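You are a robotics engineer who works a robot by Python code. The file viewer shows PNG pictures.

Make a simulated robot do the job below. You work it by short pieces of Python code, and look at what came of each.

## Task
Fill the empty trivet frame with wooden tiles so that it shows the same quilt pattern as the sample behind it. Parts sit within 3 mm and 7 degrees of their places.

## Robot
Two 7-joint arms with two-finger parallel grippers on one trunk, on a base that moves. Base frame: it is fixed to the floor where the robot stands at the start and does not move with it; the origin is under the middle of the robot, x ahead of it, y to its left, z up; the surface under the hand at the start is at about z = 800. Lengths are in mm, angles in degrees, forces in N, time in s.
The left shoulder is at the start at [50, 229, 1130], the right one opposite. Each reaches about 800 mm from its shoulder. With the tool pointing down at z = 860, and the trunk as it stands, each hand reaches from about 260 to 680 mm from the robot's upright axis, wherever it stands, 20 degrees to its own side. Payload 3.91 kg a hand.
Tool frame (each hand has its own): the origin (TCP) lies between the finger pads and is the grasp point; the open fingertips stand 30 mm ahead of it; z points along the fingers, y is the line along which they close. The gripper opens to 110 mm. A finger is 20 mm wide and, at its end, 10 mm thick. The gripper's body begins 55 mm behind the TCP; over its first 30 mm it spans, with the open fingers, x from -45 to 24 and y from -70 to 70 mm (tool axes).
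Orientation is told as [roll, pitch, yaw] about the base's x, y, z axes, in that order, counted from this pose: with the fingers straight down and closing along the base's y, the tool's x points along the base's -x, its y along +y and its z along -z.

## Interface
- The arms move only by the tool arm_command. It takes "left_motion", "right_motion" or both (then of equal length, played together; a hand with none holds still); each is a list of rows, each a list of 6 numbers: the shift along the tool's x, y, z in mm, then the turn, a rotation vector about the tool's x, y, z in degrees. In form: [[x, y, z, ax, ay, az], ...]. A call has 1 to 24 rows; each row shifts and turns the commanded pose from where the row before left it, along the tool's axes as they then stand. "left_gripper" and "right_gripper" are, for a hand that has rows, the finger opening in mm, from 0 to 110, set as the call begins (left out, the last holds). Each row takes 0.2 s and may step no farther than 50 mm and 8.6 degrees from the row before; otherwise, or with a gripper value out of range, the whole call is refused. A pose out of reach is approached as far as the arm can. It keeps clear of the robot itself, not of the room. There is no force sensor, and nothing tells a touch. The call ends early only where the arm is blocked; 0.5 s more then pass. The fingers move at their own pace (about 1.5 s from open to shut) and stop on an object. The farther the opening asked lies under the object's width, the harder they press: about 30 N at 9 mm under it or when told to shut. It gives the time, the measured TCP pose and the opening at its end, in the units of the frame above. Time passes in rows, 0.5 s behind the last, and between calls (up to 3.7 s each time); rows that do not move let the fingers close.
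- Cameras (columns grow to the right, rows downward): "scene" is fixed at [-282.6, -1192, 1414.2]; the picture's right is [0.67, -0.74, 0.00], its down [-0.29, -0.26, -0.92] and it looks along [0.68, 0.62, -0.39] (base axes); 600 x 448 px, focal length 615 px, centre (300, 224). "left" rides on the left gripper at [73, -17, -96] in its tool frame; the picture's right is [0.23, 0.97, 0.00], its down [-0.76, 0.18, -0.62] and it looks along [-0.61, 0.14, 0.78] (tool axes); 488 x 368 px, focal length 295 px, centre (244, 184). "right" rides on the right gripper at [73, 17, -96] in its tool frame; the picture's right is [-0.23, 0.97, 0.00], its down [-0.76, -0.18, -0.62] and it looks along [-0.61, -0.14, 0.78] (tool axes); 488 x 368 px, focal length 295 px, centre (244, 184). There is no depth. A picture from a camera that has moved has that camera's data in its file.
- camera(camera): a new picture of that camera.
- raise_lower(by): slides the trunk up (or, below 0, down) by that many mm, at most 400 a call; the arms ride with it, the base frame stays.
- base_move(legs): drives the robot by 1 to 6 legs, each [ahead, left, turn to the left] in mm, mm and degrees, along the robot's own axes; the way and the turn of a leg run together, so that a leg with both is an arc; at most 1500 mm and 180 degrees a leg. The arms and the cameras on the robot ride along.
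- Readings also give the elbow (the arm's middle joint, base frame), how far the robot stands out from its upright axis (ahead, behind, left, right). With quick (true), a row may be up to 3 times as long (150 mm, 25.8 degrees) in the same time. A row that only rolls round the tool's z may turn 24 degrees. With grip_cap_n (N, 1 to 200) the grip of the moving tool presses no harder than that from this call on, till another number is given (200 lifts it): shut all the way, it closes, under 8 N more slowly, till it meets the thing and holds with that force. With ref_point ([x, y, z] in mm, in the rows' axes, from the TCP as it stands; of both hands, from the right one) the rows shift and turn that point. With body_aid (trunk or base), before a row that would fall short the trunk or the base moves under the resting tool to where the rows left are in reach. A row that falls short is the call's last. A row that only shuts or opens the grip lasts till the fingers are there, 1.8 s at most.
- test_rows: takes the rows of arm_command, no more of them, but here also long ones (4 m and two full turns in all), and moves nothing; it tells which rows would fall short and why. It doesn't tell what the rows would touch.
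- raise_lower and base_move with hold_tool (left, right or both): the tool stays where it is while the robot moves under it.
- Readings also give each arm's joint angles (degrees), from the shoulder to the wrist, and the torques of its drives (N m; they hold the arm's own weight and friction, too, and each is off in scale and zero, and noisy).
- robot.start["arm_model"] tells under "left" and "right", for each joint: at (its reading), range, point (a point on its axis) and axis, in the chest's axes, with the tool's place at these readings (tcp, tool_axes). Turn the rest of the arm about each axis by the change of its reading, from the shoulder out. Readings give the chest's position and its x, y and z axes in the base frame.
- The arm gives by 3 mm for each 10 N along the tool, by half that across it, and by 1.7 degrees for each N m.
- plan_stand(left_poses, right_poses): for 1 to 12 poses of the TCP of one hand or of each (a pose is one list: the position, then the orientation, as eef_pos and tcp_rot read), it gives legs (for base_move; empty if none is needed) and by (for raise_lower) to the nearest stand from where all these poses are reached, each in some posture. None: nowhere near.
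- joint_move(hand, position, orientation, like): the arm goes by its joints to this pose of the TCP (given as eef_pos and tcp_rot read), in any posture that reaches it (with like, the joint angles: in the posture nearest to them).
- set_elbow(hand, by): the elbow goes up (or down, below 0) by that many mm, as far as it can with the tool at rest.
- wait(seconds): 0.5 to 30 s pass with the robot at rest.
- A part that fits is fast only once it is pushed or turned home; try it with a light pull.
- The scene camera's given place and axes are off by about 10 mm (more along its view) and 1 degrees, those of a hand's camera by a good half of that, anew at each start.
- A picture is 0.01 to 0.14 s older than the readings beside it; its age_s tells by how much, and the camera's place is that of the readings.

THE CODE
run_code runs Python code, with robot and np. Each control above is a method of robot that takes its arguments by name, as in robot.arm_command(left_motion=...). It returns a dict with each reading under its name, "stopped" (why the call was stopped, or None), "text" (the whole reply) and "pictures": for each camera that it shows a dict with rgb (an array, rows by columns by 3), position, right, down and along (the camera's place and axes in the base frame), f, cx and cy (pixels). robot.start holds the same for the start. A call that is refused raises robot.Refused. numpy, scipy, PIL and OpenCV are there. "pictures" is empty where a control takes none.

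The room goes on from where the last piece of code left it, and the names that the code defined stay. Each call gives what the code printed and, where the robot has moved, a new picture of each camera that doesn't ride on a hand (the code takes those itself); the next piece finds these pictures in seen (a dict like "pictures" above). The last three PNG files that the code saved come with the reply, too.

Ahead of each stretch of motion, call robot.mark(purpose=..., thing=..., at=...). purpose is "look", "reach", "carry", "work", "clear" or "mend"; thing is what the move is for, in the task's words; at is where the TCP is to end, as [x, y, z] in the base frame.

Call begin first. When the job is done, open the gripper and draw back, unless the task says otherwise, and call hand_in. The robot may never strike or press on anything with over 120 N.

Request:
begin()

```text
The code runs in /workdir/runs/start0.
clock: 0.0
left_eef_pos: [352.9, -9.4, 1121.6]
left_tcp_rot: [0.0, 0.1, 0.1]
left_grip_width: 110.2
left_joint angles: [105.7, 12.2, -73.0, 99.2, -70.8, 106.9, -87.9]
left_joint torques: [11.86, 1.19, 6.64, -2.4, -0.03, -0.05, -0.18]
left_elbow: [344.7, 275.7, 1219.9]
right_eef_pos: [367.2, -409.1, 1106.7]
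right_tcp_rot: [0.0, 0.0, 0.0]
right_grip_width: 109.9
right_joint angles: [-5.7, 116.4, 17.9, 105.6, -61.6, 93.1, -158.1]
right_joint torques: [6.99, 8.62, 4.78, -2.26, 0.07, 0.06, -0.15]
right_elbow: [82.8, -504.5, 1270.4]
trunk travel left (down, up): [-350.0, 153.0]
robot x, y, heading: [-0.7, -3.2, -0.0]
stands out: [412.0, 295.0, 333.0, 574.0]
chest position: [1.7, 0.2, 1129.9]
chest axes: [[1.0, 0.0, 0.0], [0.0, 1.0, 0.0], [0.0, 0.0, 1.0]]
at 0 s; pictures: scene
```

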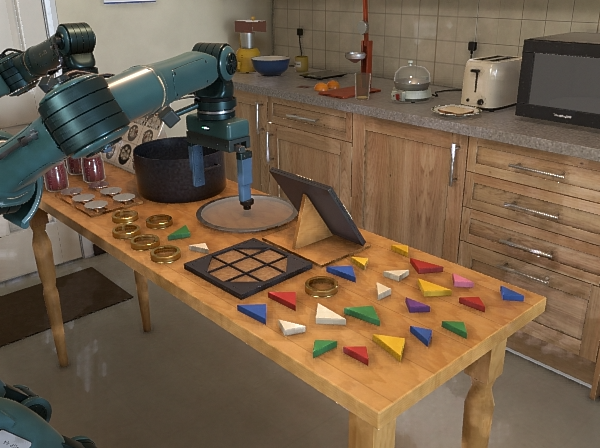

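```python
from PIL import Image
import cv2, json
print(robot.start.keys())
print(robot.start['text'] if 'text' in robot.start else '')
print(robot.start['arm_model'])
P={}
for c in ['scene','left','right']:
    r=robot.camera(camera=c)
    p=r['pictures'][c]
    P[c]=p
    print(c,{k:v for k,v in p.items() if k!='rgb'})
    im=Image.fromarray(p['rgb']); im=im.resize((im.width*2,im.height*2),Image.LANCZOS); im.save(f'{c}0.png')
```

```text
dict_keys(['stopped', 'text', 'clock', 'left_eef_pos', 'left_tcp_rot', 'left_grip_width', 'left_joint angles', 'left_joint torques', 'left_elbow', 'right_eef_pos', 'right_tcp_rot', 'right_grip_width', 'right_joint angles', 'right_joint torques', 'right_elbow', 'trunk travel left (down, up)', 'robot x, y, heading', 'stands out', 'chest position', 'chest axes', 'pictures', 'arm_model'])
clock: 0.0
left_eef_pos: [352.9, -9.4, 1121.6]
left_tcp_rot: [0.0, 0.1, 0.1]
left_grip_width: 110.2
left_joint angles: [105.7, 12.2, -73.0, 99.2, -70.8, 106.9, -87.9]
left_joint torques: [11.86, 1.19, 6.64, -2.4, -0.03, -0.05, -0.18]
left_elbow: [344.7, 275.7, 1219.9]
right_eef_pos: [367.2, -409.1, 1106.7]
right_tcp_rot: [0.0, 0.0, 0.0]
right_grip_width: 109.9
right_joint angles: [-5.7, 116.4, 17.9, 105.6, -61.6, 93.1, -158.1]
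right_joint torques: [6.99, 8.62, 4.78, -2.26, 0.07, 0.06, -0.15]
right_elbow: [82.8, -504.5, 1270.4]
trunk travel left (down, up): [-350.0, 153.0]
robot x, y, heading: [-0.7, -3.2, -0.0]
stands out: [412.0, 295.0, 333.0, 574.0]
chest position: [1.7, 0.2, 1129.9]
chest axes: [[1.0, 0.0, 0.0], [0.0, 1.0, 0.0], [0.0, 0.0, 1.0]]
{'left': {'at': [105.72, 12.23, -72.96, 99.15, -70.79, 106.88, -87.86], 'range': [[-66.0, 170.0], [-23.0, 147.0], [-147.0, 147.0], [2.0, 144.0], [-164.0, 164.0], [-115.0, 115.0], [-172.0, 172.0]], 'point': [[50.0, 164.6, 0.0], [50.0, 229.0, 0.0], [137.5, 248.7, 24.6], [343.9, 276.0, 88.8], [359.5, 185.4, 123.0], [352.2, -9.7, 182.3], [352.2, -9.7, 127.3]], 'axis': [[0.0, -1.0, 0.0], [-0.2709, 0.0, 0.9626], [-0.9408, -0.2118, -0.2648], [0.3188, -0.2864, -0.9035], [0.0355, 0.9562, -0.2906], [0.9993, -0.0371, 0.0002], [-0.0002, 0.0001, 1.0]], 'slides': [False, False, False, False, False, False, False], 'tcp': [352.3, -9.7, -7.7], 'tool_axes': [[-1.0, -0.0003, -0.0002], [-0.0003, 1.0, -0.0001], [0.0002, -0.0001, -1.0]]}, 'right': {'at': [-5.7, 116.39, 17.92, 105.57, -61.64, 93.11, -158.08], 'range': [[-66.0, 170.0], [-23.0, 147.0], [-147.0, 147.0], [2.0, 144.0], [-164.0, 164.0], [-115.0, 115.0], [-172.0, 172.0]], 'point': [[50.0, -164.6, 0.0], [50.0, -229.0, 0.0], [54.1, -312.3, 41.1], [83.2, -504.0, 140.7], [178.2, -484.7, 155.4], [367.2, -408.8, 166.6], [367.2, -408.8, 111.6]], 'axis': [[0.0, -1.0, 0.0], [-0.9951, 0.0, 0.0992], [0.0441, -0.8958, 0.4423], [-0.2216, 0.423, 0.8786], [0.9265, 0.3723, 0.0545], [-0.3728, 0.9279, -0.0001], [0.0003, 0.0, -1.0]], 'slides': [False, False, False, False, False, False, False], 'tcp': [367.2, -408.8, -23.4], 'tool_axes': [[-1.0, 0.0005, -0.0003], [0.0005, 1.0, 0.0], [0.0003, 0.0, -1.0]]}}
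scene {'position': array([ -282.6, -1192. ,  1414.2]), 'right': array([ 0.674 , -0.7388,  0.    ]), 'down': array([-0.2872, -0.262 , -0.9214]), 'along': array([ 0.6807,  0.621 , -0.3887]), 'f': 615.4, 'cx': 300.0, 'cy': 224.0, 'age_s': 0.077}
left {'position': array([ 280.1,  -25.1, 1218.1]), 'right': array([-2.255e-01,  9.743e-01,  7.000e-04]), 'down': array([0.7622, 0.176 , 0.6229]), 'along': array([ 0.6067,  0.141 , -0.7822]), 'f': 294.6, 'cx': 244.0, 'cy': 184.0, 'age_s': 0.04}
right {'position': array([ 293.4, -391. , 1202.9]), 'right': array([ 0.2284,  0.9735, -0.001 ]), 'down': array([ 0.7612, -0.1779,  0.6237]), 'along': array([ 0.6071, -0.1432, -0.7817]), 'f': 294.6, 'cx': 244.0, 'cy': 184.0, 'age_s': 0.054}
at 0 s; pictures: scene0.png, left0.png, right0.png
```

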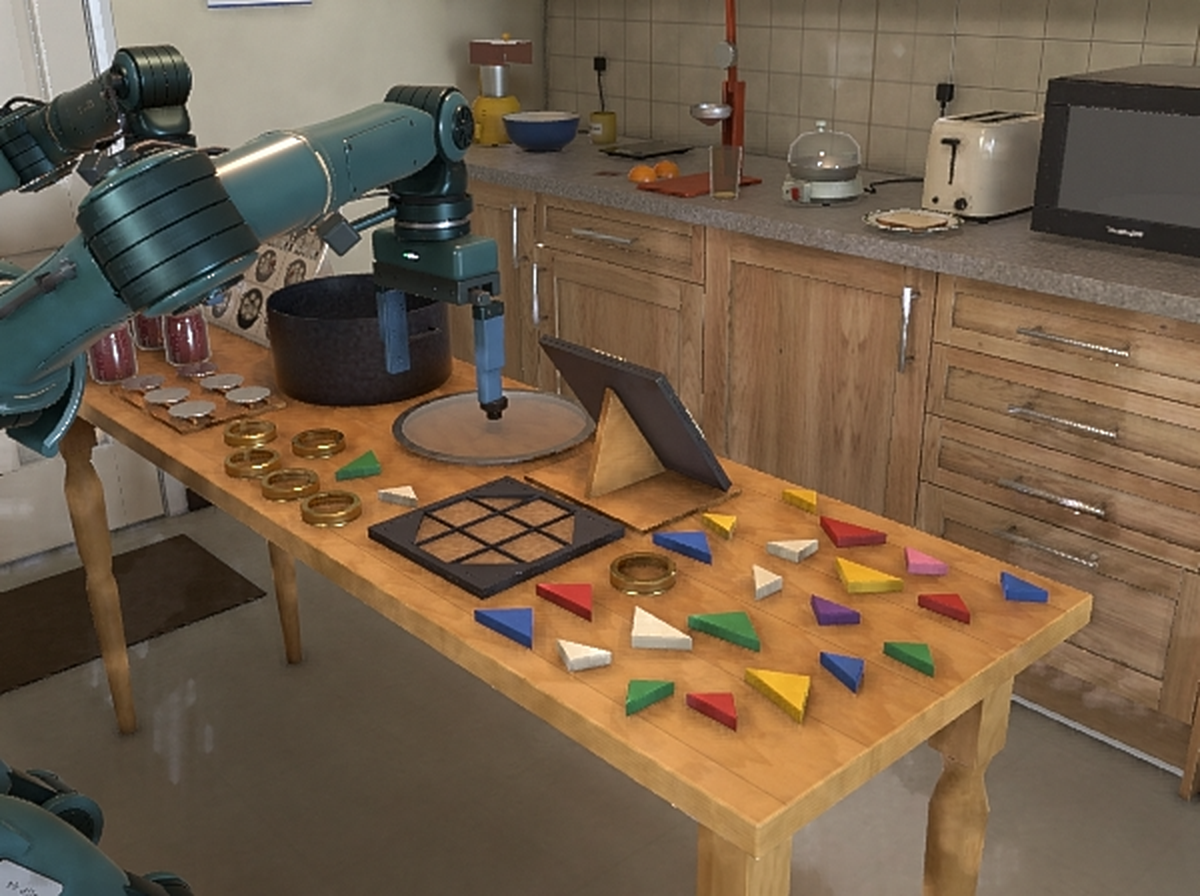

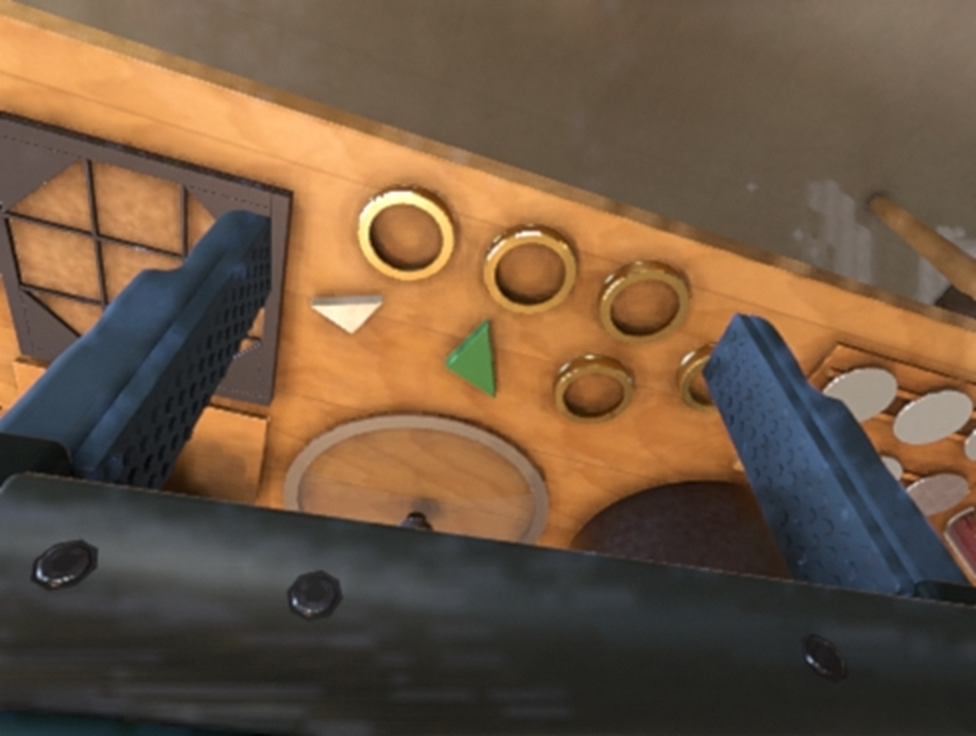

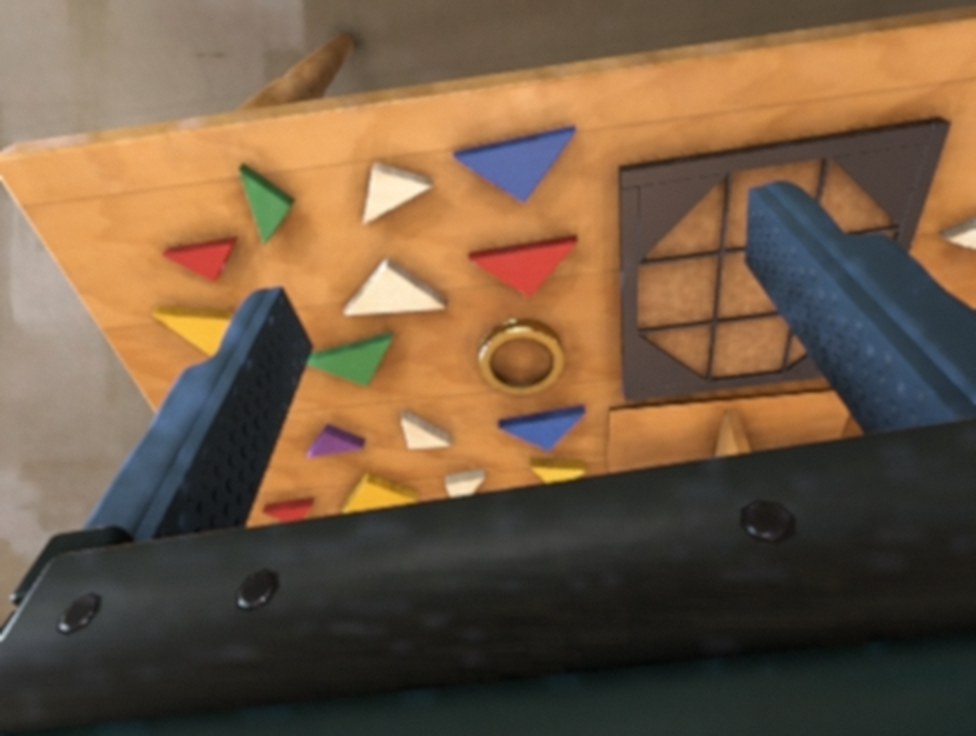

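```python
def ray(p,u,v):
    d=np.array(p['along'])+np.array(p['right'])*(u-p['cx'])/p['f']+np.array(p['down'])*(v-p['cy'])/p['f']
    return np.array(p['position'],float),d/np.linalg.norm(d)
def bp(p,u,v,z=800):
    o,d=ray(p,u,v); return o+d*(z-o[2])/d[2]
def proj(p,X):
    X=np.asarray(X,float)-np.array(p['position'])
    w=X@np.array(p['along'])
    return np.stack([p['cx']+p['f']*(X@np.array(p['right']))/w,p['cy']+p['f']*(X@np.array(p['down']))/w],-1)
def crop(p,box,s,name):
    im=Image.fromarray(p['rgb']).crop(box); im=im.resize((im.width*s,im.height*s),Image.BICUBIC); im.save(name)
def ortho(p,x0,x1,y0,y1,z,s=2):
    # top view: up=+x, left=+y
    xs=x1-np.arange(int((x1-x0)*s))/s; ys=y1-np.arange(int((y1-y0)*s))/s
    X,Y=np.meshgrid(xs,ys,indexing='ij')
    uv=proj(p,np.stack([X,Y,np.full_like(X,z)],-1)).astype(np.float32)
    return cv2.remap(p['rgb'],uv[...,0],uv[...,1],cv2.INTER_CUBIC)
def grid(im,x0,x1,y0,y1,s,step=50):
    im=im.copy()
    for x in range(int(np.ceil(x0/step)*step),int(x1),step):
        r=int((x1-x)*s); cv2.line(im,(0,r),(12,r),(255,255,255),1); cv2.putText(im,str(x),(14,r+4),0,0.4,(255,255,255),1)
    for y in range(int(np.ceil(y0/step)*step),int(y1),step):
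        c=int((y1-y)*s); cv2.line(im,(c,0),(c,12),(255,255,255),1); cv2.putText(im,str(y),(c-14,24),0,0.4,(255,255,255),1)
    return im
crop(P['scene'],(160,150,400,310),5,'a.png')
Image.fromarray(grid(ortho(P['scene'],200,850,-800,150,810,1.4),200,850,-800,150,1.4)).save('b.png')
Image.fromarray(grid(ortho(P['right'],200,850,-800,150,810,1.4),200,850,-800,150,1.4)).save('c.png')
```

```text
at 0 s; pictures: a.png, b.png, c.png
```

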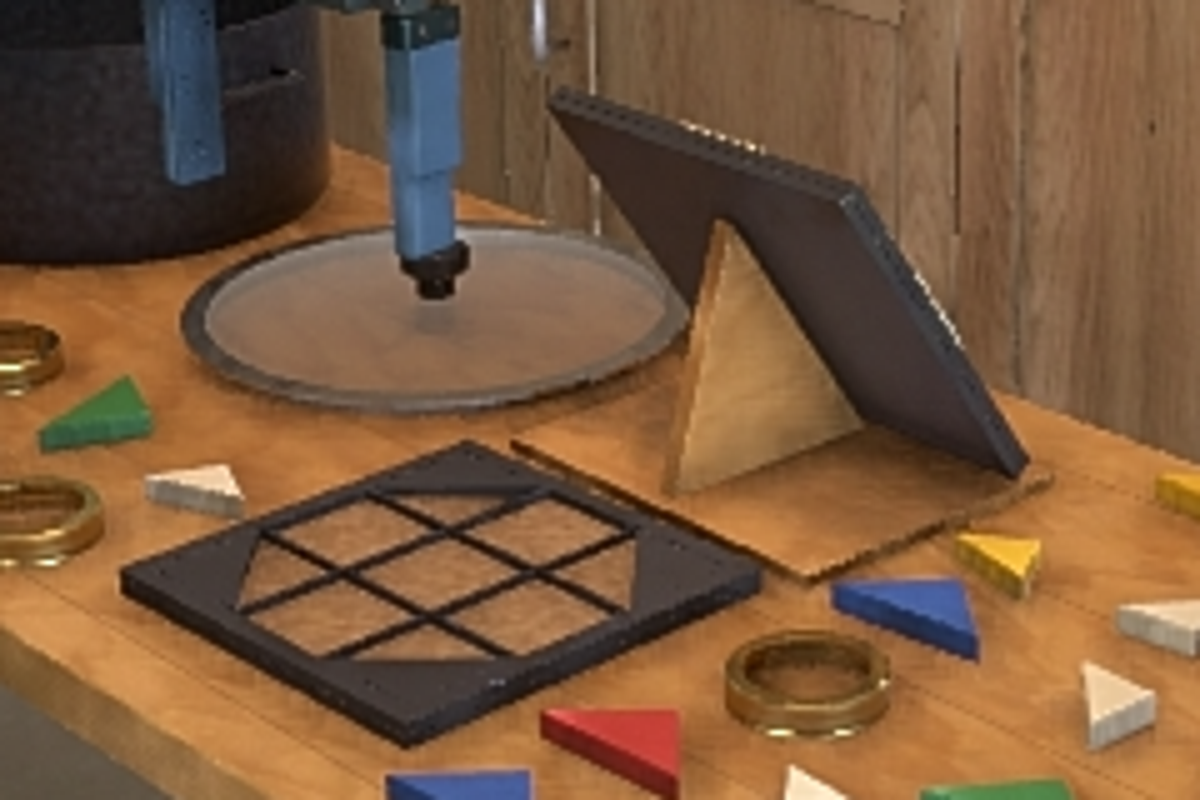

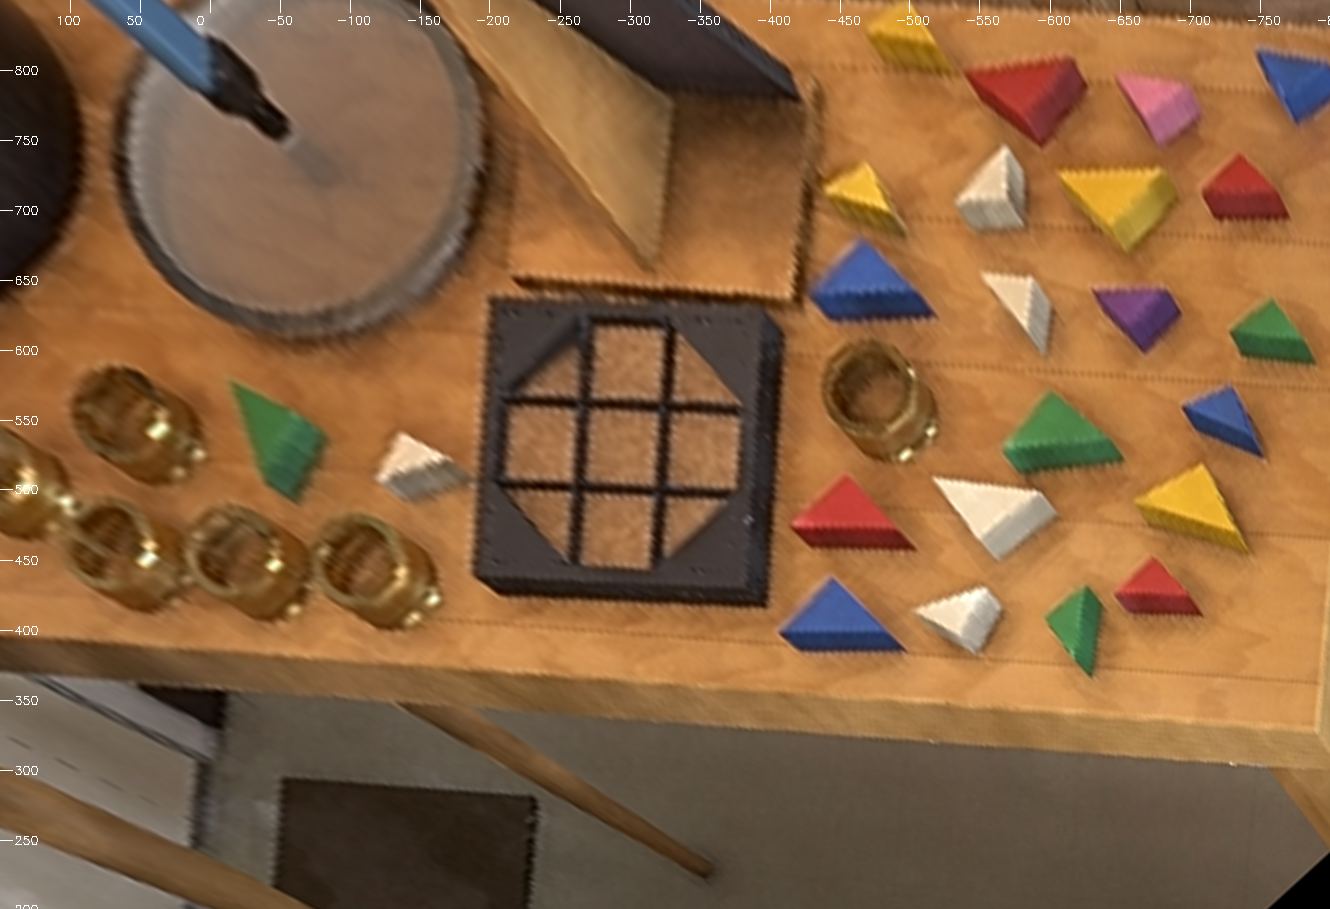

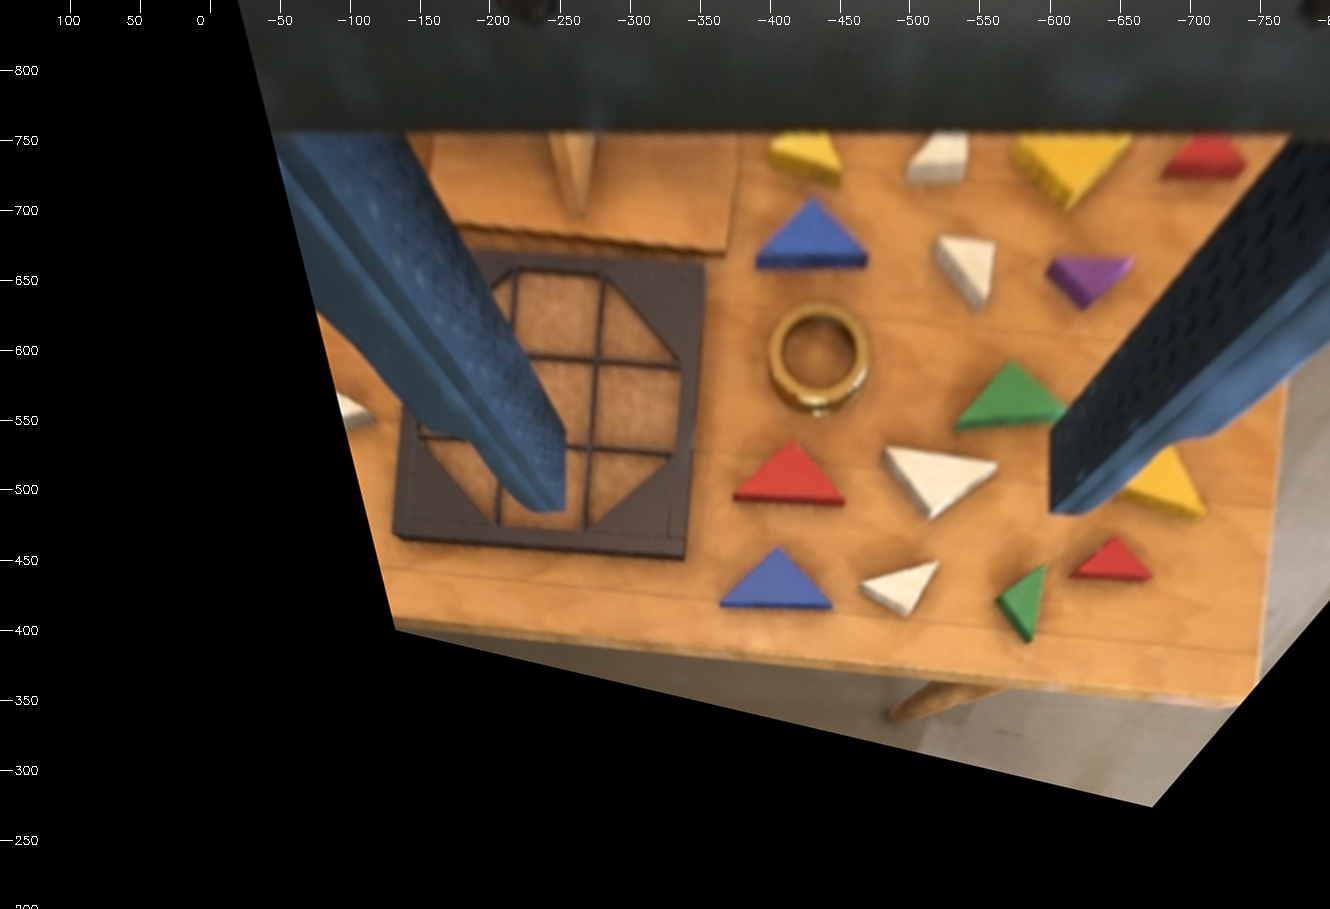

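```python
def tri(obs):
    A=np.zeros((3,3));b=np.zeros(3)
    for p,u,v in obs:
        o,d=ray(p,u,v);M=np.eye(3)-np.outer(d,d);A+=M;b+=M@o
    X=np.linalg.solve(A,b)
    return X,[np.round(proj(p,X)-[u,v],1) for p,u,v in obs]
print(tri([(P['left'],293/2,192/2),(P['right'],948/2,120/2)]))
print(tri([(P['left'],311/2,305/2),(P['right'],941/2,238/2)]))
print(tri([(P['left'],97/2,238/2),(P['right'],716/2,321/2)]))
print(tri([(P['left'],88/2,161/2),(P['right'],728/2,176/2)]))
print(tri([(P['left'],186/2,186/2),(P['right'],824/2,160/2)]))
print(tri([(P['left'],293/2,192/2),(P['right'],948/2,120/2),(P['scene'],160+122/5,150+572/5)]))
crop(P['scene'],(0,200,300,448),4,'a.png')
crop(P['scene'],(220,230,560,448),4,'b.png')
for z in [0,100,200,300]:
    print(z,bp(P['scene'],52,410,z),bp(P['scene'],105,440,z),bp(P['scene'],5,385,z))
print(bp(P['scene'],63,366,0),bp(P['scene'],146,331,0),bp(P['right'],175,20,0),bp(P['left'],438,102,0))
print(bp(P['scene'],378,413,800),bp(P['scene'],545,298,800))
```

```text
(array([ 473.2254515 , -125.44225272,  802.37035887]), [array([ 0.1, -1. ]), array([0. , 1.2])])
(array([ 566.08542839, -108.3670965 ,  801.79843905]), [array([ 0.3, -2.3]), array([0.4, 2.6])])
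(array([ 565.50584653, -275.65973866,  811.16678845]), [array([-3.9, 13.3]), array([ -0.8, -13.9])])
(array([ 479.56727363, -264.69416905,  804.81325127]), [array([-0. , -2.4]), array([0.3, 2.4])])
(array([ 484.11203607, -200.58634576,  802.43718187]), [array([ 0.1, -2.3]), array([0.2, 2.4])])
(array([ 481.95346097, -125.21315398,  780.00088169]), [array([ 3.9, -1.3]), array([-11.2,   2.7]), array([-1.9, -3.7])])
0 [400.52183282 587.53249194   0.        ] [444.90611368 323.5595607    0.        ] [351.72995345 843.91309385   0.        ]
100 [352.21736154 461.69933596 100.        ] [393.4631697 216.3922887 100.       ] [306.87562214 699.95091779 100.        ]
200 [303.91289026 335.86617997 200.        ] [342.02022573 109.22501669 200.        ] [262.02129082 555.98874173 200.        ]
300 [255.60841898 210.03302399 300.        ] [290.57728175   2.05774469 300.        ] [217.16695951 412.02656566 300.        ]
[551.99186155 795.49400275   0.        ] [907.95684057 766.90749529   0.        ] [ 431.79499573 -681.07444603    0.        ] [593.89734928 910.49778735   0.        ]
[ 337.31093013 -783.34768893  800.        ] [ 841.89961289 -828.80367604  800.        ]
at 0 s; pictures: a.png, b.png
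```

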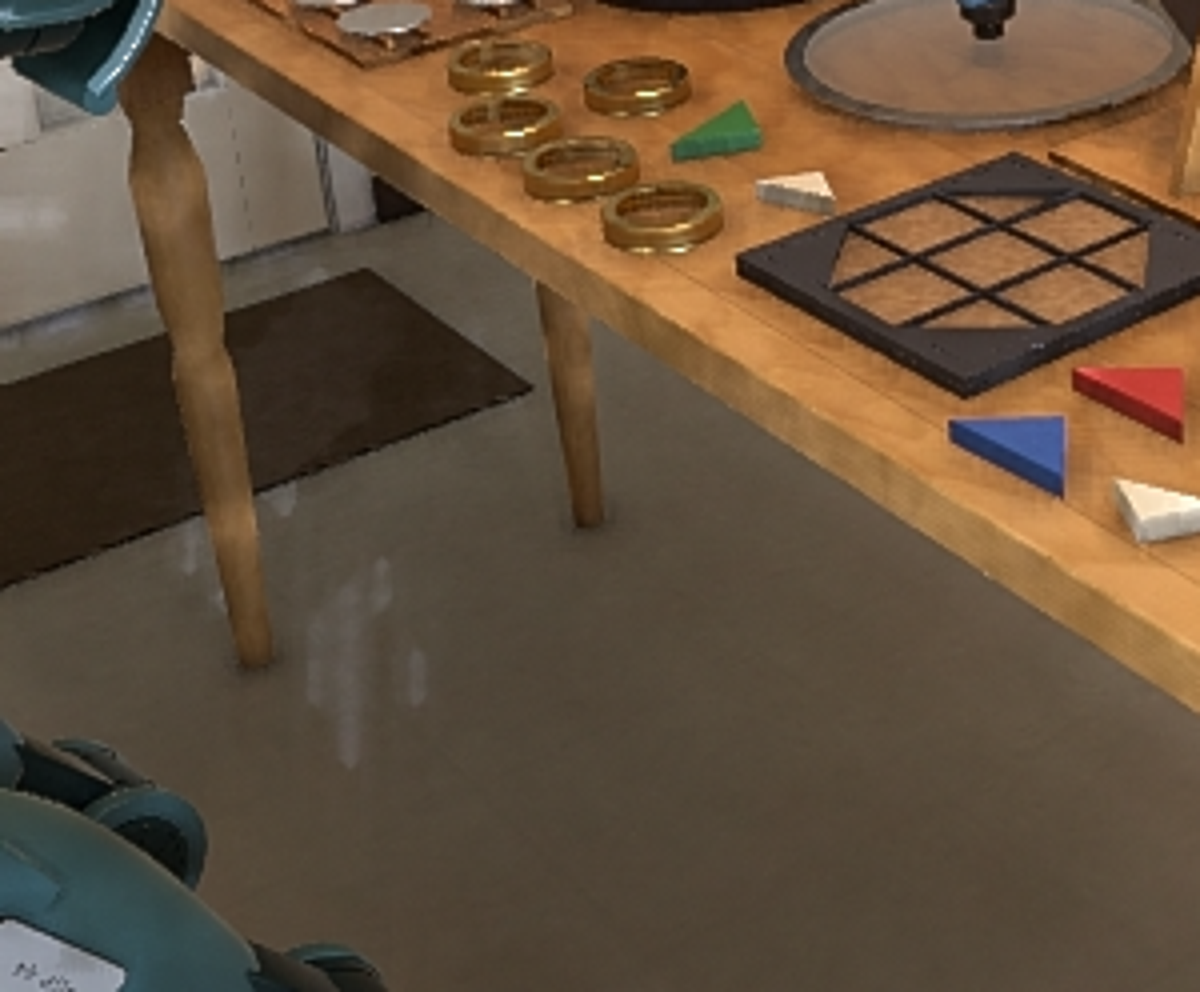

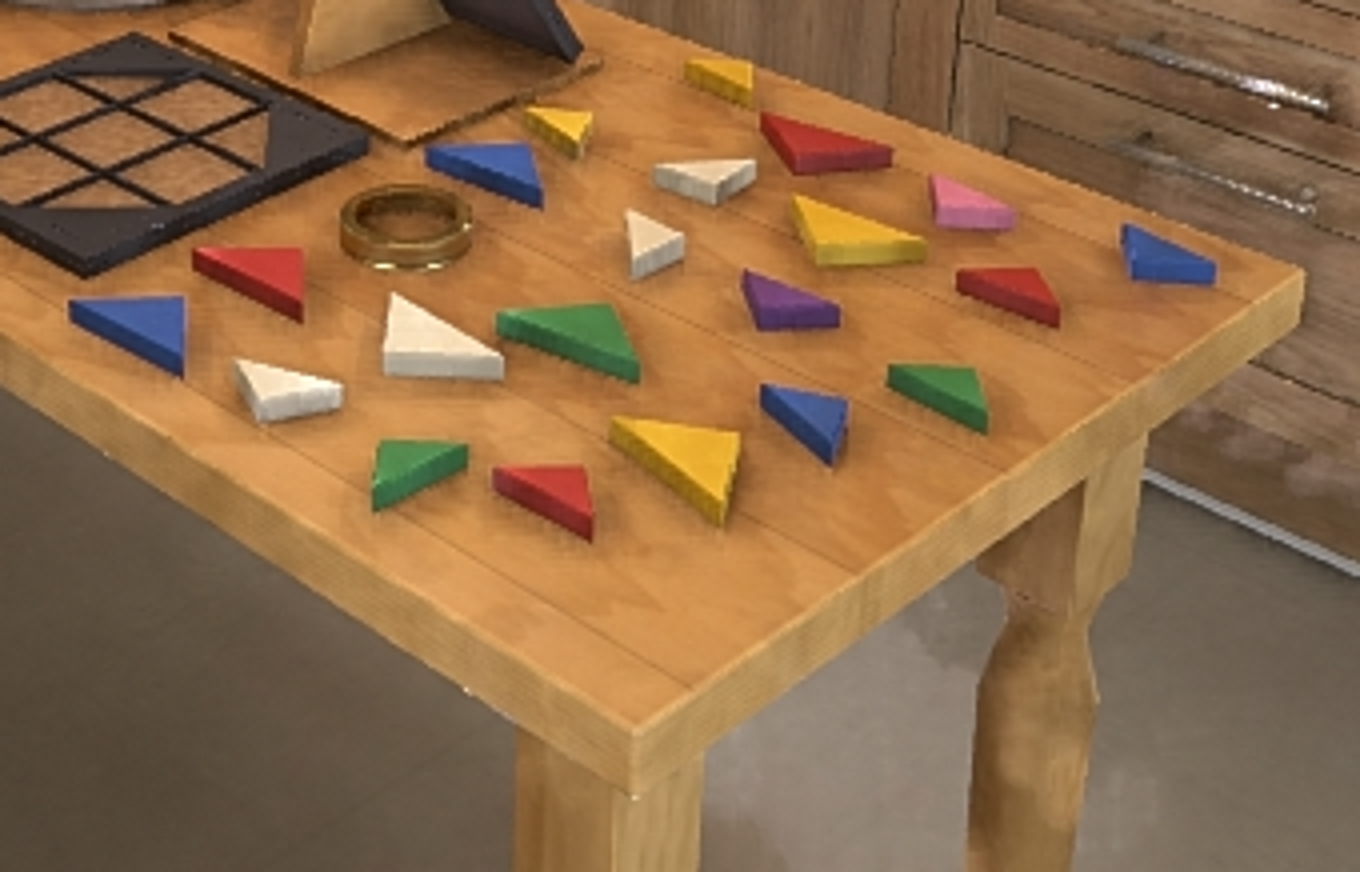

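```python
from scipy.optimize import least_squares
from scipy.spatial.transform import Rotation as Rot
def sc(u,v): return (220+(u+.5)/4-.5,230+(v+.5)/4-.5)
def h2(u,v): return ((u+.5)/2-.5,(v+.5)/2-.5)
pairs=[(sc(70,299),h2(575,131)),(sc(184,296),h2(524,203)),(sc(182,350),h2(455,156)),
(sc(193,249),h2(577,242)),(sc(303,249),h2(529,296)),(sc(302,297),h2(470,259)),
(sc(392,293),h2(445,305)),(sc(385,347),h2(386,261)),(sc(503,355),h2(344,315)),
(sc(377,440),h2(294,203)),(sc(467,443),h2(265,242)),(sc(372,482),h2(241,167)),
(sc(493,468),h2(235,241)),(sc(584,465),h2(216,281)),(sc(592,513),h2(163,255)),
(sc(426,147),h2(584,413)),(sc(533,144),h2(549,450)),(sc(542,184),h2(499,427)),
((160+122/5,150+572/5),h2(948,122)),((160+405/5,150+720/5),h2(620,171))]
def adj(p,x):
    R=Rot.from_rotvec(np.radians(x[3:6])).as_matrix()
    q=dict(p);q['position']=np.array(p['position'])+x[:3]
    for k in ['right','down','along']: q[k]=R@np.array(p[k])
    return q
Xs=np.array([bp(P['right'],*b,803) for a,b in pairs]);U=np.array([a for a,b in pairs])
f=lambda x:np.r_[(proj(adj(P['scene'],x),Xs)-U).ravel(),x[:3]/10,x[3:]/1]
s=least_squares(f,np.zeros(6));print(s.x,np.round(s.fun,1))
S0=adj(P['scene'],s.x)
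Image.fromarray(grid(ortho(S0,330,930,-820,80,803,1.6),330,930,-820,80,1.6)).save('b.png')
```

```text
[-15.04861252  -9.40035442   4.90143161   1.3755002    0.06094604
  -0.2663042 ] [ 0.1 -0.   0.6 -0.3 -0.4  1.   0.4 -0.4  0.2 -0.6 -0.   0.7 -0.1 -0.2
 -1.6  1.   1.3 -0.3 -0.6 -0.8 -0.7 -0.3 -0.9  1.1  0.  -0.9  0.5 -0.4
  1.2  0.6  1.2 -0.2 -0.7 -0.6  0.2  0.9 -0.4 -0.8 -0.4  0.3 -1.5 -0.9
  0.5  1.4  0.1 -0.3]
at 0 s; pictures: b.png
```

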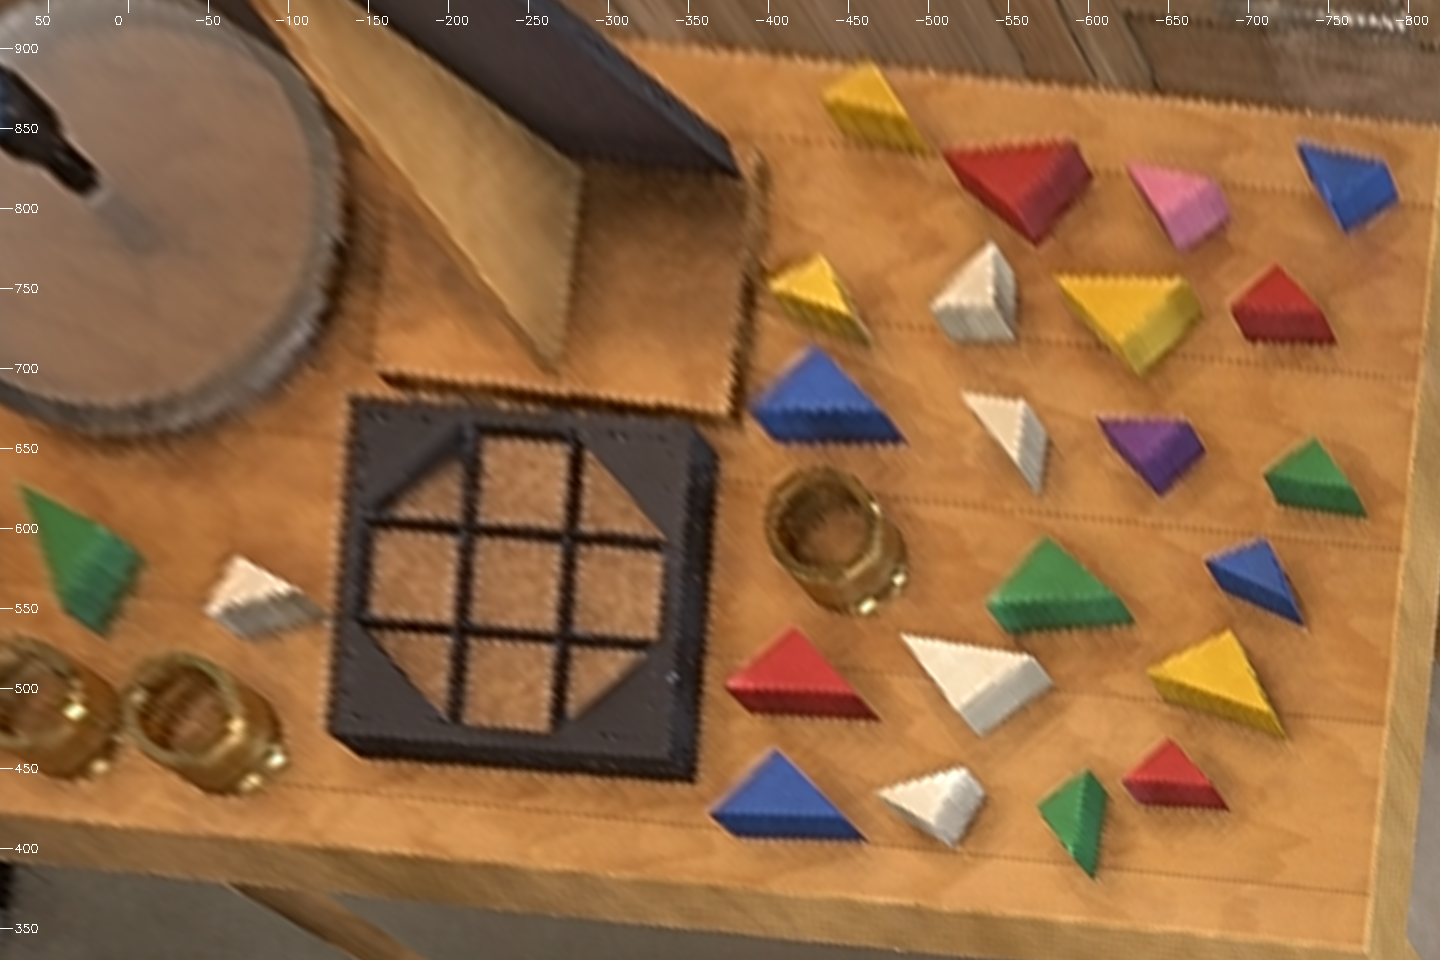

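```python
AM=robot.start['arm_model']
def fk(hand,q):
    m=AM[hand];R=np.eye(3);t=np.zeros(3);pts=[];axs=[]
    for i in range(7):
        p=np.array(m['point'][i]);a=np.array(m['axis'][i]);a=a/np.linalg.norm(a)
        pts.append(R@p+t);axs.append(R@a)
        Ri=Rot.from_rotvec(a*np.radians(q[i]-m['at'][i])).as_matrix()
        t=t+R@(p-Ri@p);R=R@Ri
    return R@np.array(m['tcp'])+t,R@np.array(m['tool_axes']).T,np.array(pts),np.array(axs)
R0=np.diag([-1.,1,-1])
def Rrpy(r,p,y): return Rot.from_euler('xyz',[r,p,y],degrees=True).as_matrix()@R0
def rpy(R): return Rot.from_matrix(R@R0.T).as_euler('xyz',degrees=True)
def Rz(a): return Rot.from_euler('z',a,degrees=True).as_matrix()
def ik(hand,pos,R,q0,it=80):
    q=np.array(q0,float);rg=np.array(AM[hand]['range']);lo=rg[:,0]+3;hi=rg[:,1]-3
    for k in range(it):
        t,Rc,pts,axs=fk(hand,q)
        e=np.r_[pos-t,200*Rot.from_matrix(R@Rc.T).as_rotvec()]
        if np.linalg.norm(e)<0.3: break
        J=np.r_[np.cross(axs,t-pts).T,200*axs.T]
        for _ in range(2):
            dq=J.T@np.linalg.solve(J@J.T+100*np.eye(6),e)
            bad=((q<=lo+1e-6)&(dq<0))|((q>=hi-1e-6)&(dq>0))
            J[:,bad]=0
        dq=np.degrees(dq);m=np.abs(dq).max()
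        if m>15:dq*=15/m
        q=np.clip(q+dq,lo,hi)
    return q,np.linalg.norm(e),pts
def tochest(b,pos,R):
    Rb=Rz(b[2]);return Rb.T@(np.array(pos,float)-[b[0],b[1],b[3]]),Rb.T@R
T0={'Lb1':(437,-405),'Lb2':(685,-430),'Lr1':(512,-417),'Lr2':(825,-555),'Lw':(513,-520),'Lg1':(570,-575),'Ly1':(510,-675),'Ly2':(745,-615),
'sw1':(437,-495),'sw2':(665,-550),'sw3':(755,-530),'sg1':(425,-585),'sg2':(640,-738),'sr1':(453,-647),'sr2':(745,-716),'sb1':(572,-703),'sb2':(825,-752),'sy1':(755,-428),'sy2':(872,-458),
'F1':(640,-180),'F2':(495,-170),'F3':(485,-310),'F4':(630,-320),'sw4':(565,-75),'Lg2':(590,35)}
for b in [(100,-300,0,1130),(140,-330,15,1130),(150,-380,30,1130),(150,-380,30,1200),(140,-330,25,1180)]:
    bad=[]
    for k,v in T0.items():
        best=1e9
        for yw in (-90,-180):
            q,e,_=ik('right',*tochest(b,[*v,850],Rrpy(0,0,yw)),AM['right']['at'][:6]+[0]);best=min(best,e)
        if best>1: bad.append((k,round(best)))
    print(b,bad)
ps=[[v[0],v[1],850,0,0,-150] for k,v in T0.items() if k in('Lb1','sg1','sr1','sb2','sy2','Lr2','F1','F2','F3')]
print(robot.plan_stand(right_poses=ps)['text'])
# sample plate corners from the scene view
for nm,(u,v) in {'botR':(160+1020/5,150+475/5),'baseR':(160+1052/5,150+475/5),'baseNR':(160+805/5,150+578/5),'baseNL':(160+512/5,150+442/5)}.items(): print(nm,bp(S0,u,v,797))
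for z in [920,940,960,980]: print(z,bp(S0,160+842/5,150+200/5,z),bp(S0,160+548/5,150+105/5,z))
```

```text
(100, -300, 0, 1130) [('Lb1', 45), ('Lb2', 117), ('Lr1', 52), ('Lr2', 161), ('Ly2', 92), ('sw2', 56), ('sw3', 119), ('sg2', 14), ('sr2', 84), ('sb2', 144), ('sy1', 159), ('sy2', 224), ('F1', 253), ('F2', 223), ('F3', 117), ('F4', 154), ('sw4', 311), ('Lg2', 407)]
(140, -330, 15, 1130) [('Lb1', 14), ('Lb2', 24), ('Lr2', 55), ('sw1', 21), ('sw3', 18), ('sg1', 28), ('sb2', 64), ('sy1', 57), ('sy2', 112), ('F1', 174), ('F2', 170), ('F3', 69), ('F4', 73), ('sw4', 245), ('Lg2', 337)]
(150, -380, 30, 1130) [('Lb1', 23), ('Lw', 11), ('sw1', 56), ('sg1', 69), ('sr1', 35), ('sy2', 44), ('F1', 119), ('F2', 134), ('F3', 43), ('F4', 22), ('sw4', 198), ('Lg2', 285)]
(150, -380, 30, 1200) [('Lb1', 50), ('Lb2', 13), ('Lr1', 20), ('Lr2', 44), ('sw1', 23), ('sw3', 5), ('sg1', 34), ('sr1', 5), ('sy1', 36), ('sy2', 82), ('F1', 154), ('F2', 169), ('F3', 82), ('F4', 63), ('sw4', 230), ('Lg2', 314)]
(140, -330, 25, 1180) [('Lb1', 21), ('Lb2', 2), ('Lr2', 44), ('sw1', 25), ('sw3', 3), ('sg1', 24), ('sb2', 54), ('sy1', 31), ('sy2', 85), ('F1', 138), ('F2', 146), ('F3', 56), ('F4', 46), ('sw4', 211), ('Lg2', 296)]
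legs: [[1125.0, -300.0, 0.0], [0.0, 0.0, -90.0]]
by: -300.0
botR [ 835.32265269 -375.4180259   797.        ]
baseR [ 845.41687817 -387.56267596  797.        ]
baseNR [ 677.99371707 -369.2317044   797.        ]
baseNL [ 703.13266605 -151.3662184   797.        ]
920 [ 826.79787752 -268.21248327  920.        ] [849.45258044 -38.70082699 920.        ]
940 [ 781.73904103 -305.60720154  940.        ] [803.48592436 -85.29253976 940.        ]
960 [ 736.68020453 -343.00191981  960.        ] [ 757.51926827 -131.88425254  960.        ]
980 [ 691.62136804 -380.39663808  980.        ] [ 711.55261218 -178.47596532  980.        ]
at 0 s; pictures: scene
```

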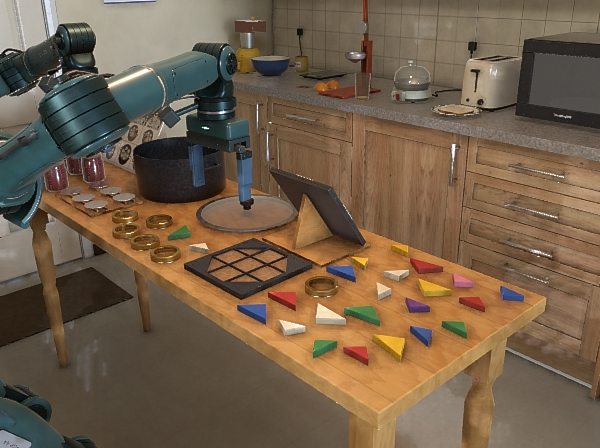

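```python
rng=np.random.default_rng(0)
def iks(hand,pos,R,n=30):
    rg=np.array(AM[hand]['range']);out=[]
    for i in range(n):
        q,e,pts=ik(hand,pos,R,rng.uniform(rg[:,0],rg[:,1]))
        if e<1: out.append((q,pts[3]))
    return out
for q,el in iks('right',*tochest((140,-300,0,1130),[560,-400,850],Rrpy(0,0,-150)),40): print(np.round(q),np.round(el))
```

```text
[  47.   24.  -54.  105.   54. -111. -149.] [ 270. -341. -189.]
[  72.   33.  -85.  105. -106.   90.   42.] [ 309. -379.  -83.]
[  47.   24.  -54.  105.   54. -111. -148.] [ 270. -342. -188.]
[ 106.   24. -127.  105.  -82.   58.   44.] [ 332. -340.   68.]
[  51.   27.  -59.  105.   59. -107. -146.] [ 279. -353. -170.]
[  46.   24.  -53.  105. -127.  112.   31.] [ 269. -339. -191.]
[  69.   32.  -81.  105. -108.   92.   41.] [ 306. -378.  -95.]
at 0 s; pictures: none, as the robot has not moved
```

```python
QR=[80,32,-95,100,-100,82,0]
QL=[80,32,-95,100,-100,82,0]
for b in [(140,-300,0,1130),(150,-330,15,1130),(150,-380,30,1130),(150,-380,30,1200),(140,-330,25,1180),(160,-340,20,1100)]:
    bad=[]
    for k,v in T0.items():
        best=1e9
        for yw in (-90,-180):
            q,e,_=ik('right',*tochest(b,[*v,840],Rrpy(0,0,yw)),QR);best=min(best,e)
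        if best>1: bad.append((k,round(best)))
    print(b,bad)
for q,el in iks('left',*tochest((140,-300,0,1130),[560,-50,850],Rrpy(0,0,90)),30): print(np.round(q),np.round(el))
```

```text
(140, -300, 0, 1130) [('Lr2', 26), ('sb2', 57), ('sy2', 68), ('sw4', 41), ('Lg2', 163)]
(150, -330, 15, 1130) [('sw1', 24), ('sg1', 31), ('sb2', 2), ('sy2', 14), ('Lg2', 84)]
(150, -380, 30, 1130) [('Lb1', 16), ('Lw', 8), ('sw1', 52), ('sg1', 65), ('sr1', 32), ('Lg2', 43)]
(150, -380, 30, 1200) [('sw1', 17), ('sg1', 28), ('Lg2', 53)]
(140, -330, 25, 1180) [('sw1', 20), ('sg1', 19), ('Lg2', 37)]
(160, -340, 20, 1100) [('Lb1', 21), ('Lw', 2), ('sw1', 51), ('sg1', 58), ('sr1', 22), ('Lg2', 56)]
[ 114.   46. -139.  110.  -84.   56.  -35.] [261. 443.  77.]
[ 63.  56. -73. 110.  74. -89. 142.] [221. 475. -81.]
[ 105.   51. -126.  110.   91.  -64.  146.] [252. 462.  42.]
[  91.   56. -108.  110.  -96.   74.  -35.] [240. 475.  -3.]
[  93.   55. -111.  110.   85.  -72.  145.] [242. 473.   4.]
[ 117.   43. -144.  110.  -81.   52.  -35.] [266. 432.  93.]
[ 112.   47. -136.  110.   95.  -58.  145.] [259. 448.  70.]
[ 113.   47. -138.  110.   96.  -57.  145.] [260. 445.  73.]
[-57. 144.  26. 110. -73.  44. -38.] [275. 404. 124.]
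[ 117.   43. -144.  110.  -81.   52.  -36.] [266. 432.  93.]
[  63.   56.  -74.  110. -106.   89.  -38.] [221. 475. -80.]
[  39.   46.  -41.  110. -119.  106.  -45.] [ 202.  443. -165.]
at 0 s; pictures: none, as the robot has not moved
```

```python
ST=dict(robot.start)
def upd(r):
    global ST
    for k,v in r.items():
        if k not in('pictures',): ST[k]=v
    if r.get('stopped'): print('STOPPED:',r['stopped'])
    return r
def pose(h): return np.array(ST[h+'_eef_pos'],float),Rrpy(*ST[h+'_tcp_rot'])
def show(h):
    print(h,'t',ST['clock'],ST[h+'_eef_pos'],ST[h+'_tcp_rot'],'w',ST[h+'_grip_width'],'q',ST[h+'_joint angles'],'el',ST[h+'_elbow'])
robot.mark(purpose='reach',thing='wooden tiles and trivet frame',at=[507,-709,1107])
r=upd(robot.base_move(legs=[[140,-300,0]]))
print(r['text'])
```

```text
clock: 3.3
left_eef_pos: [493.4, -306.8, 1122.0]
left_tcp_rot: [0.0, 0.1, 0.2]
left_grip_width: 110.2
left_joint angles: [105.7, 12.2, -73.0, 99.1, -70.8, 106.9, -87.9]
left_joint torques: [11.85, 1.04, 6.34, -1.94, -0.08, -0.09, -0.18]
left_elbow: [483.9, -22.3, 1218.1]
right_eef_pos: [508.5, -707.7, 1106.6]
right_tcp_rot: [0.0, 0.0, 0.1]
right_grip_width: 109.9
right_joint angles: [-5.7, 116.4, 17.9, 105.6, -61.6, 93.1, -158.1]
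right_joint torques: [7.11, 8.8, 5.12, -2.17, 0.06, 0.06, -0.08]
right_elbow: [225.2, -802.6, 1269.8]
trunk travel left (down, up): [-350.0, 153.0]
robot x, y, heading: [141.6, -301.3, 0.3]
stands out: [412.0, 295.0, 333.0, 574.0]
chest position: [140.3, -299.4, 1130.6]
chest axes: [[1.0, 0.0015, 0.0001], [-0.0015, 1.0, -0.0004], [-0.0001, 0.0004, 1.0]]
at 3 s; pictures: scene
```

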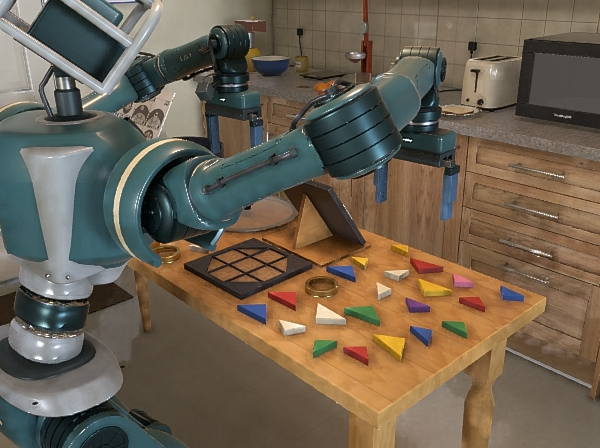

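```python
PICS=[]
def snap(c,tag='',s=2,save=True):
    r=robot.camera(camera=c);p=r['pictures'][c];p['cam']=c;p['tag']=tag
    for k,v in r.items():
        if k not in ('pictures','text'): ST[k]=v
    if c!='scene': p['tcp']=pose(c);p['w']=ST[c+'_grip_width'];p['q']=ST[c+'_joint angles']
    PICS.append(p)
    if save:
        im=Image.fromarray(p['rgb']); im.resize((im.width*s,im.height*s),Image.BICUBIC).save(f'{c}.png')
    return p
for c in ['left','right']:
    P[c]['cam']=c;P[c]['tag']='start';P[c]['tcp']=(np.array(robot.start[c+'_eef_pos']),Rrpy(*robot.start[c+'_tcp_rot']));PICS.append(P[c])
pl=snap('left','A');pr=snap('right','A');ps=snap('scene','A')
for p in PICS:
    if p['cam']!='scene':
        t,R=p['tcp'];print(p['cam'],np.round(R.T@(p['position']-t),2),np.round(R.T@p['right'],4),np.round(R.T@p['along'],4))
print(robot.camera(camera='left').keys())
```

```text
left [ 73.   -15.57 -96.37] [ 2.238e-01  9.747e-01 -3.000e-04] [-0.6083  0.1399  0.7811]
right [ 73.8  18.1 -96.2] [-0.2284  0.9735  0.001 ] [-0.6071 -0.1432  0.7817]
left [ 72.53 -17.05 -95.77] [ 0.2261  0.9742 -0.    ] [-0.6087  0.1412  0.7807]
right [ 71.57  19.72 -95.1 ] [-2.265e-01  9.740e-01 -9.000e-04] [-0.6079 -0.1407  0.7815]
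dict_keys(['stopped', 'text', 'taken', 'pictures'])
at 3 s; pictures: left.png, right.png, scene.png
```

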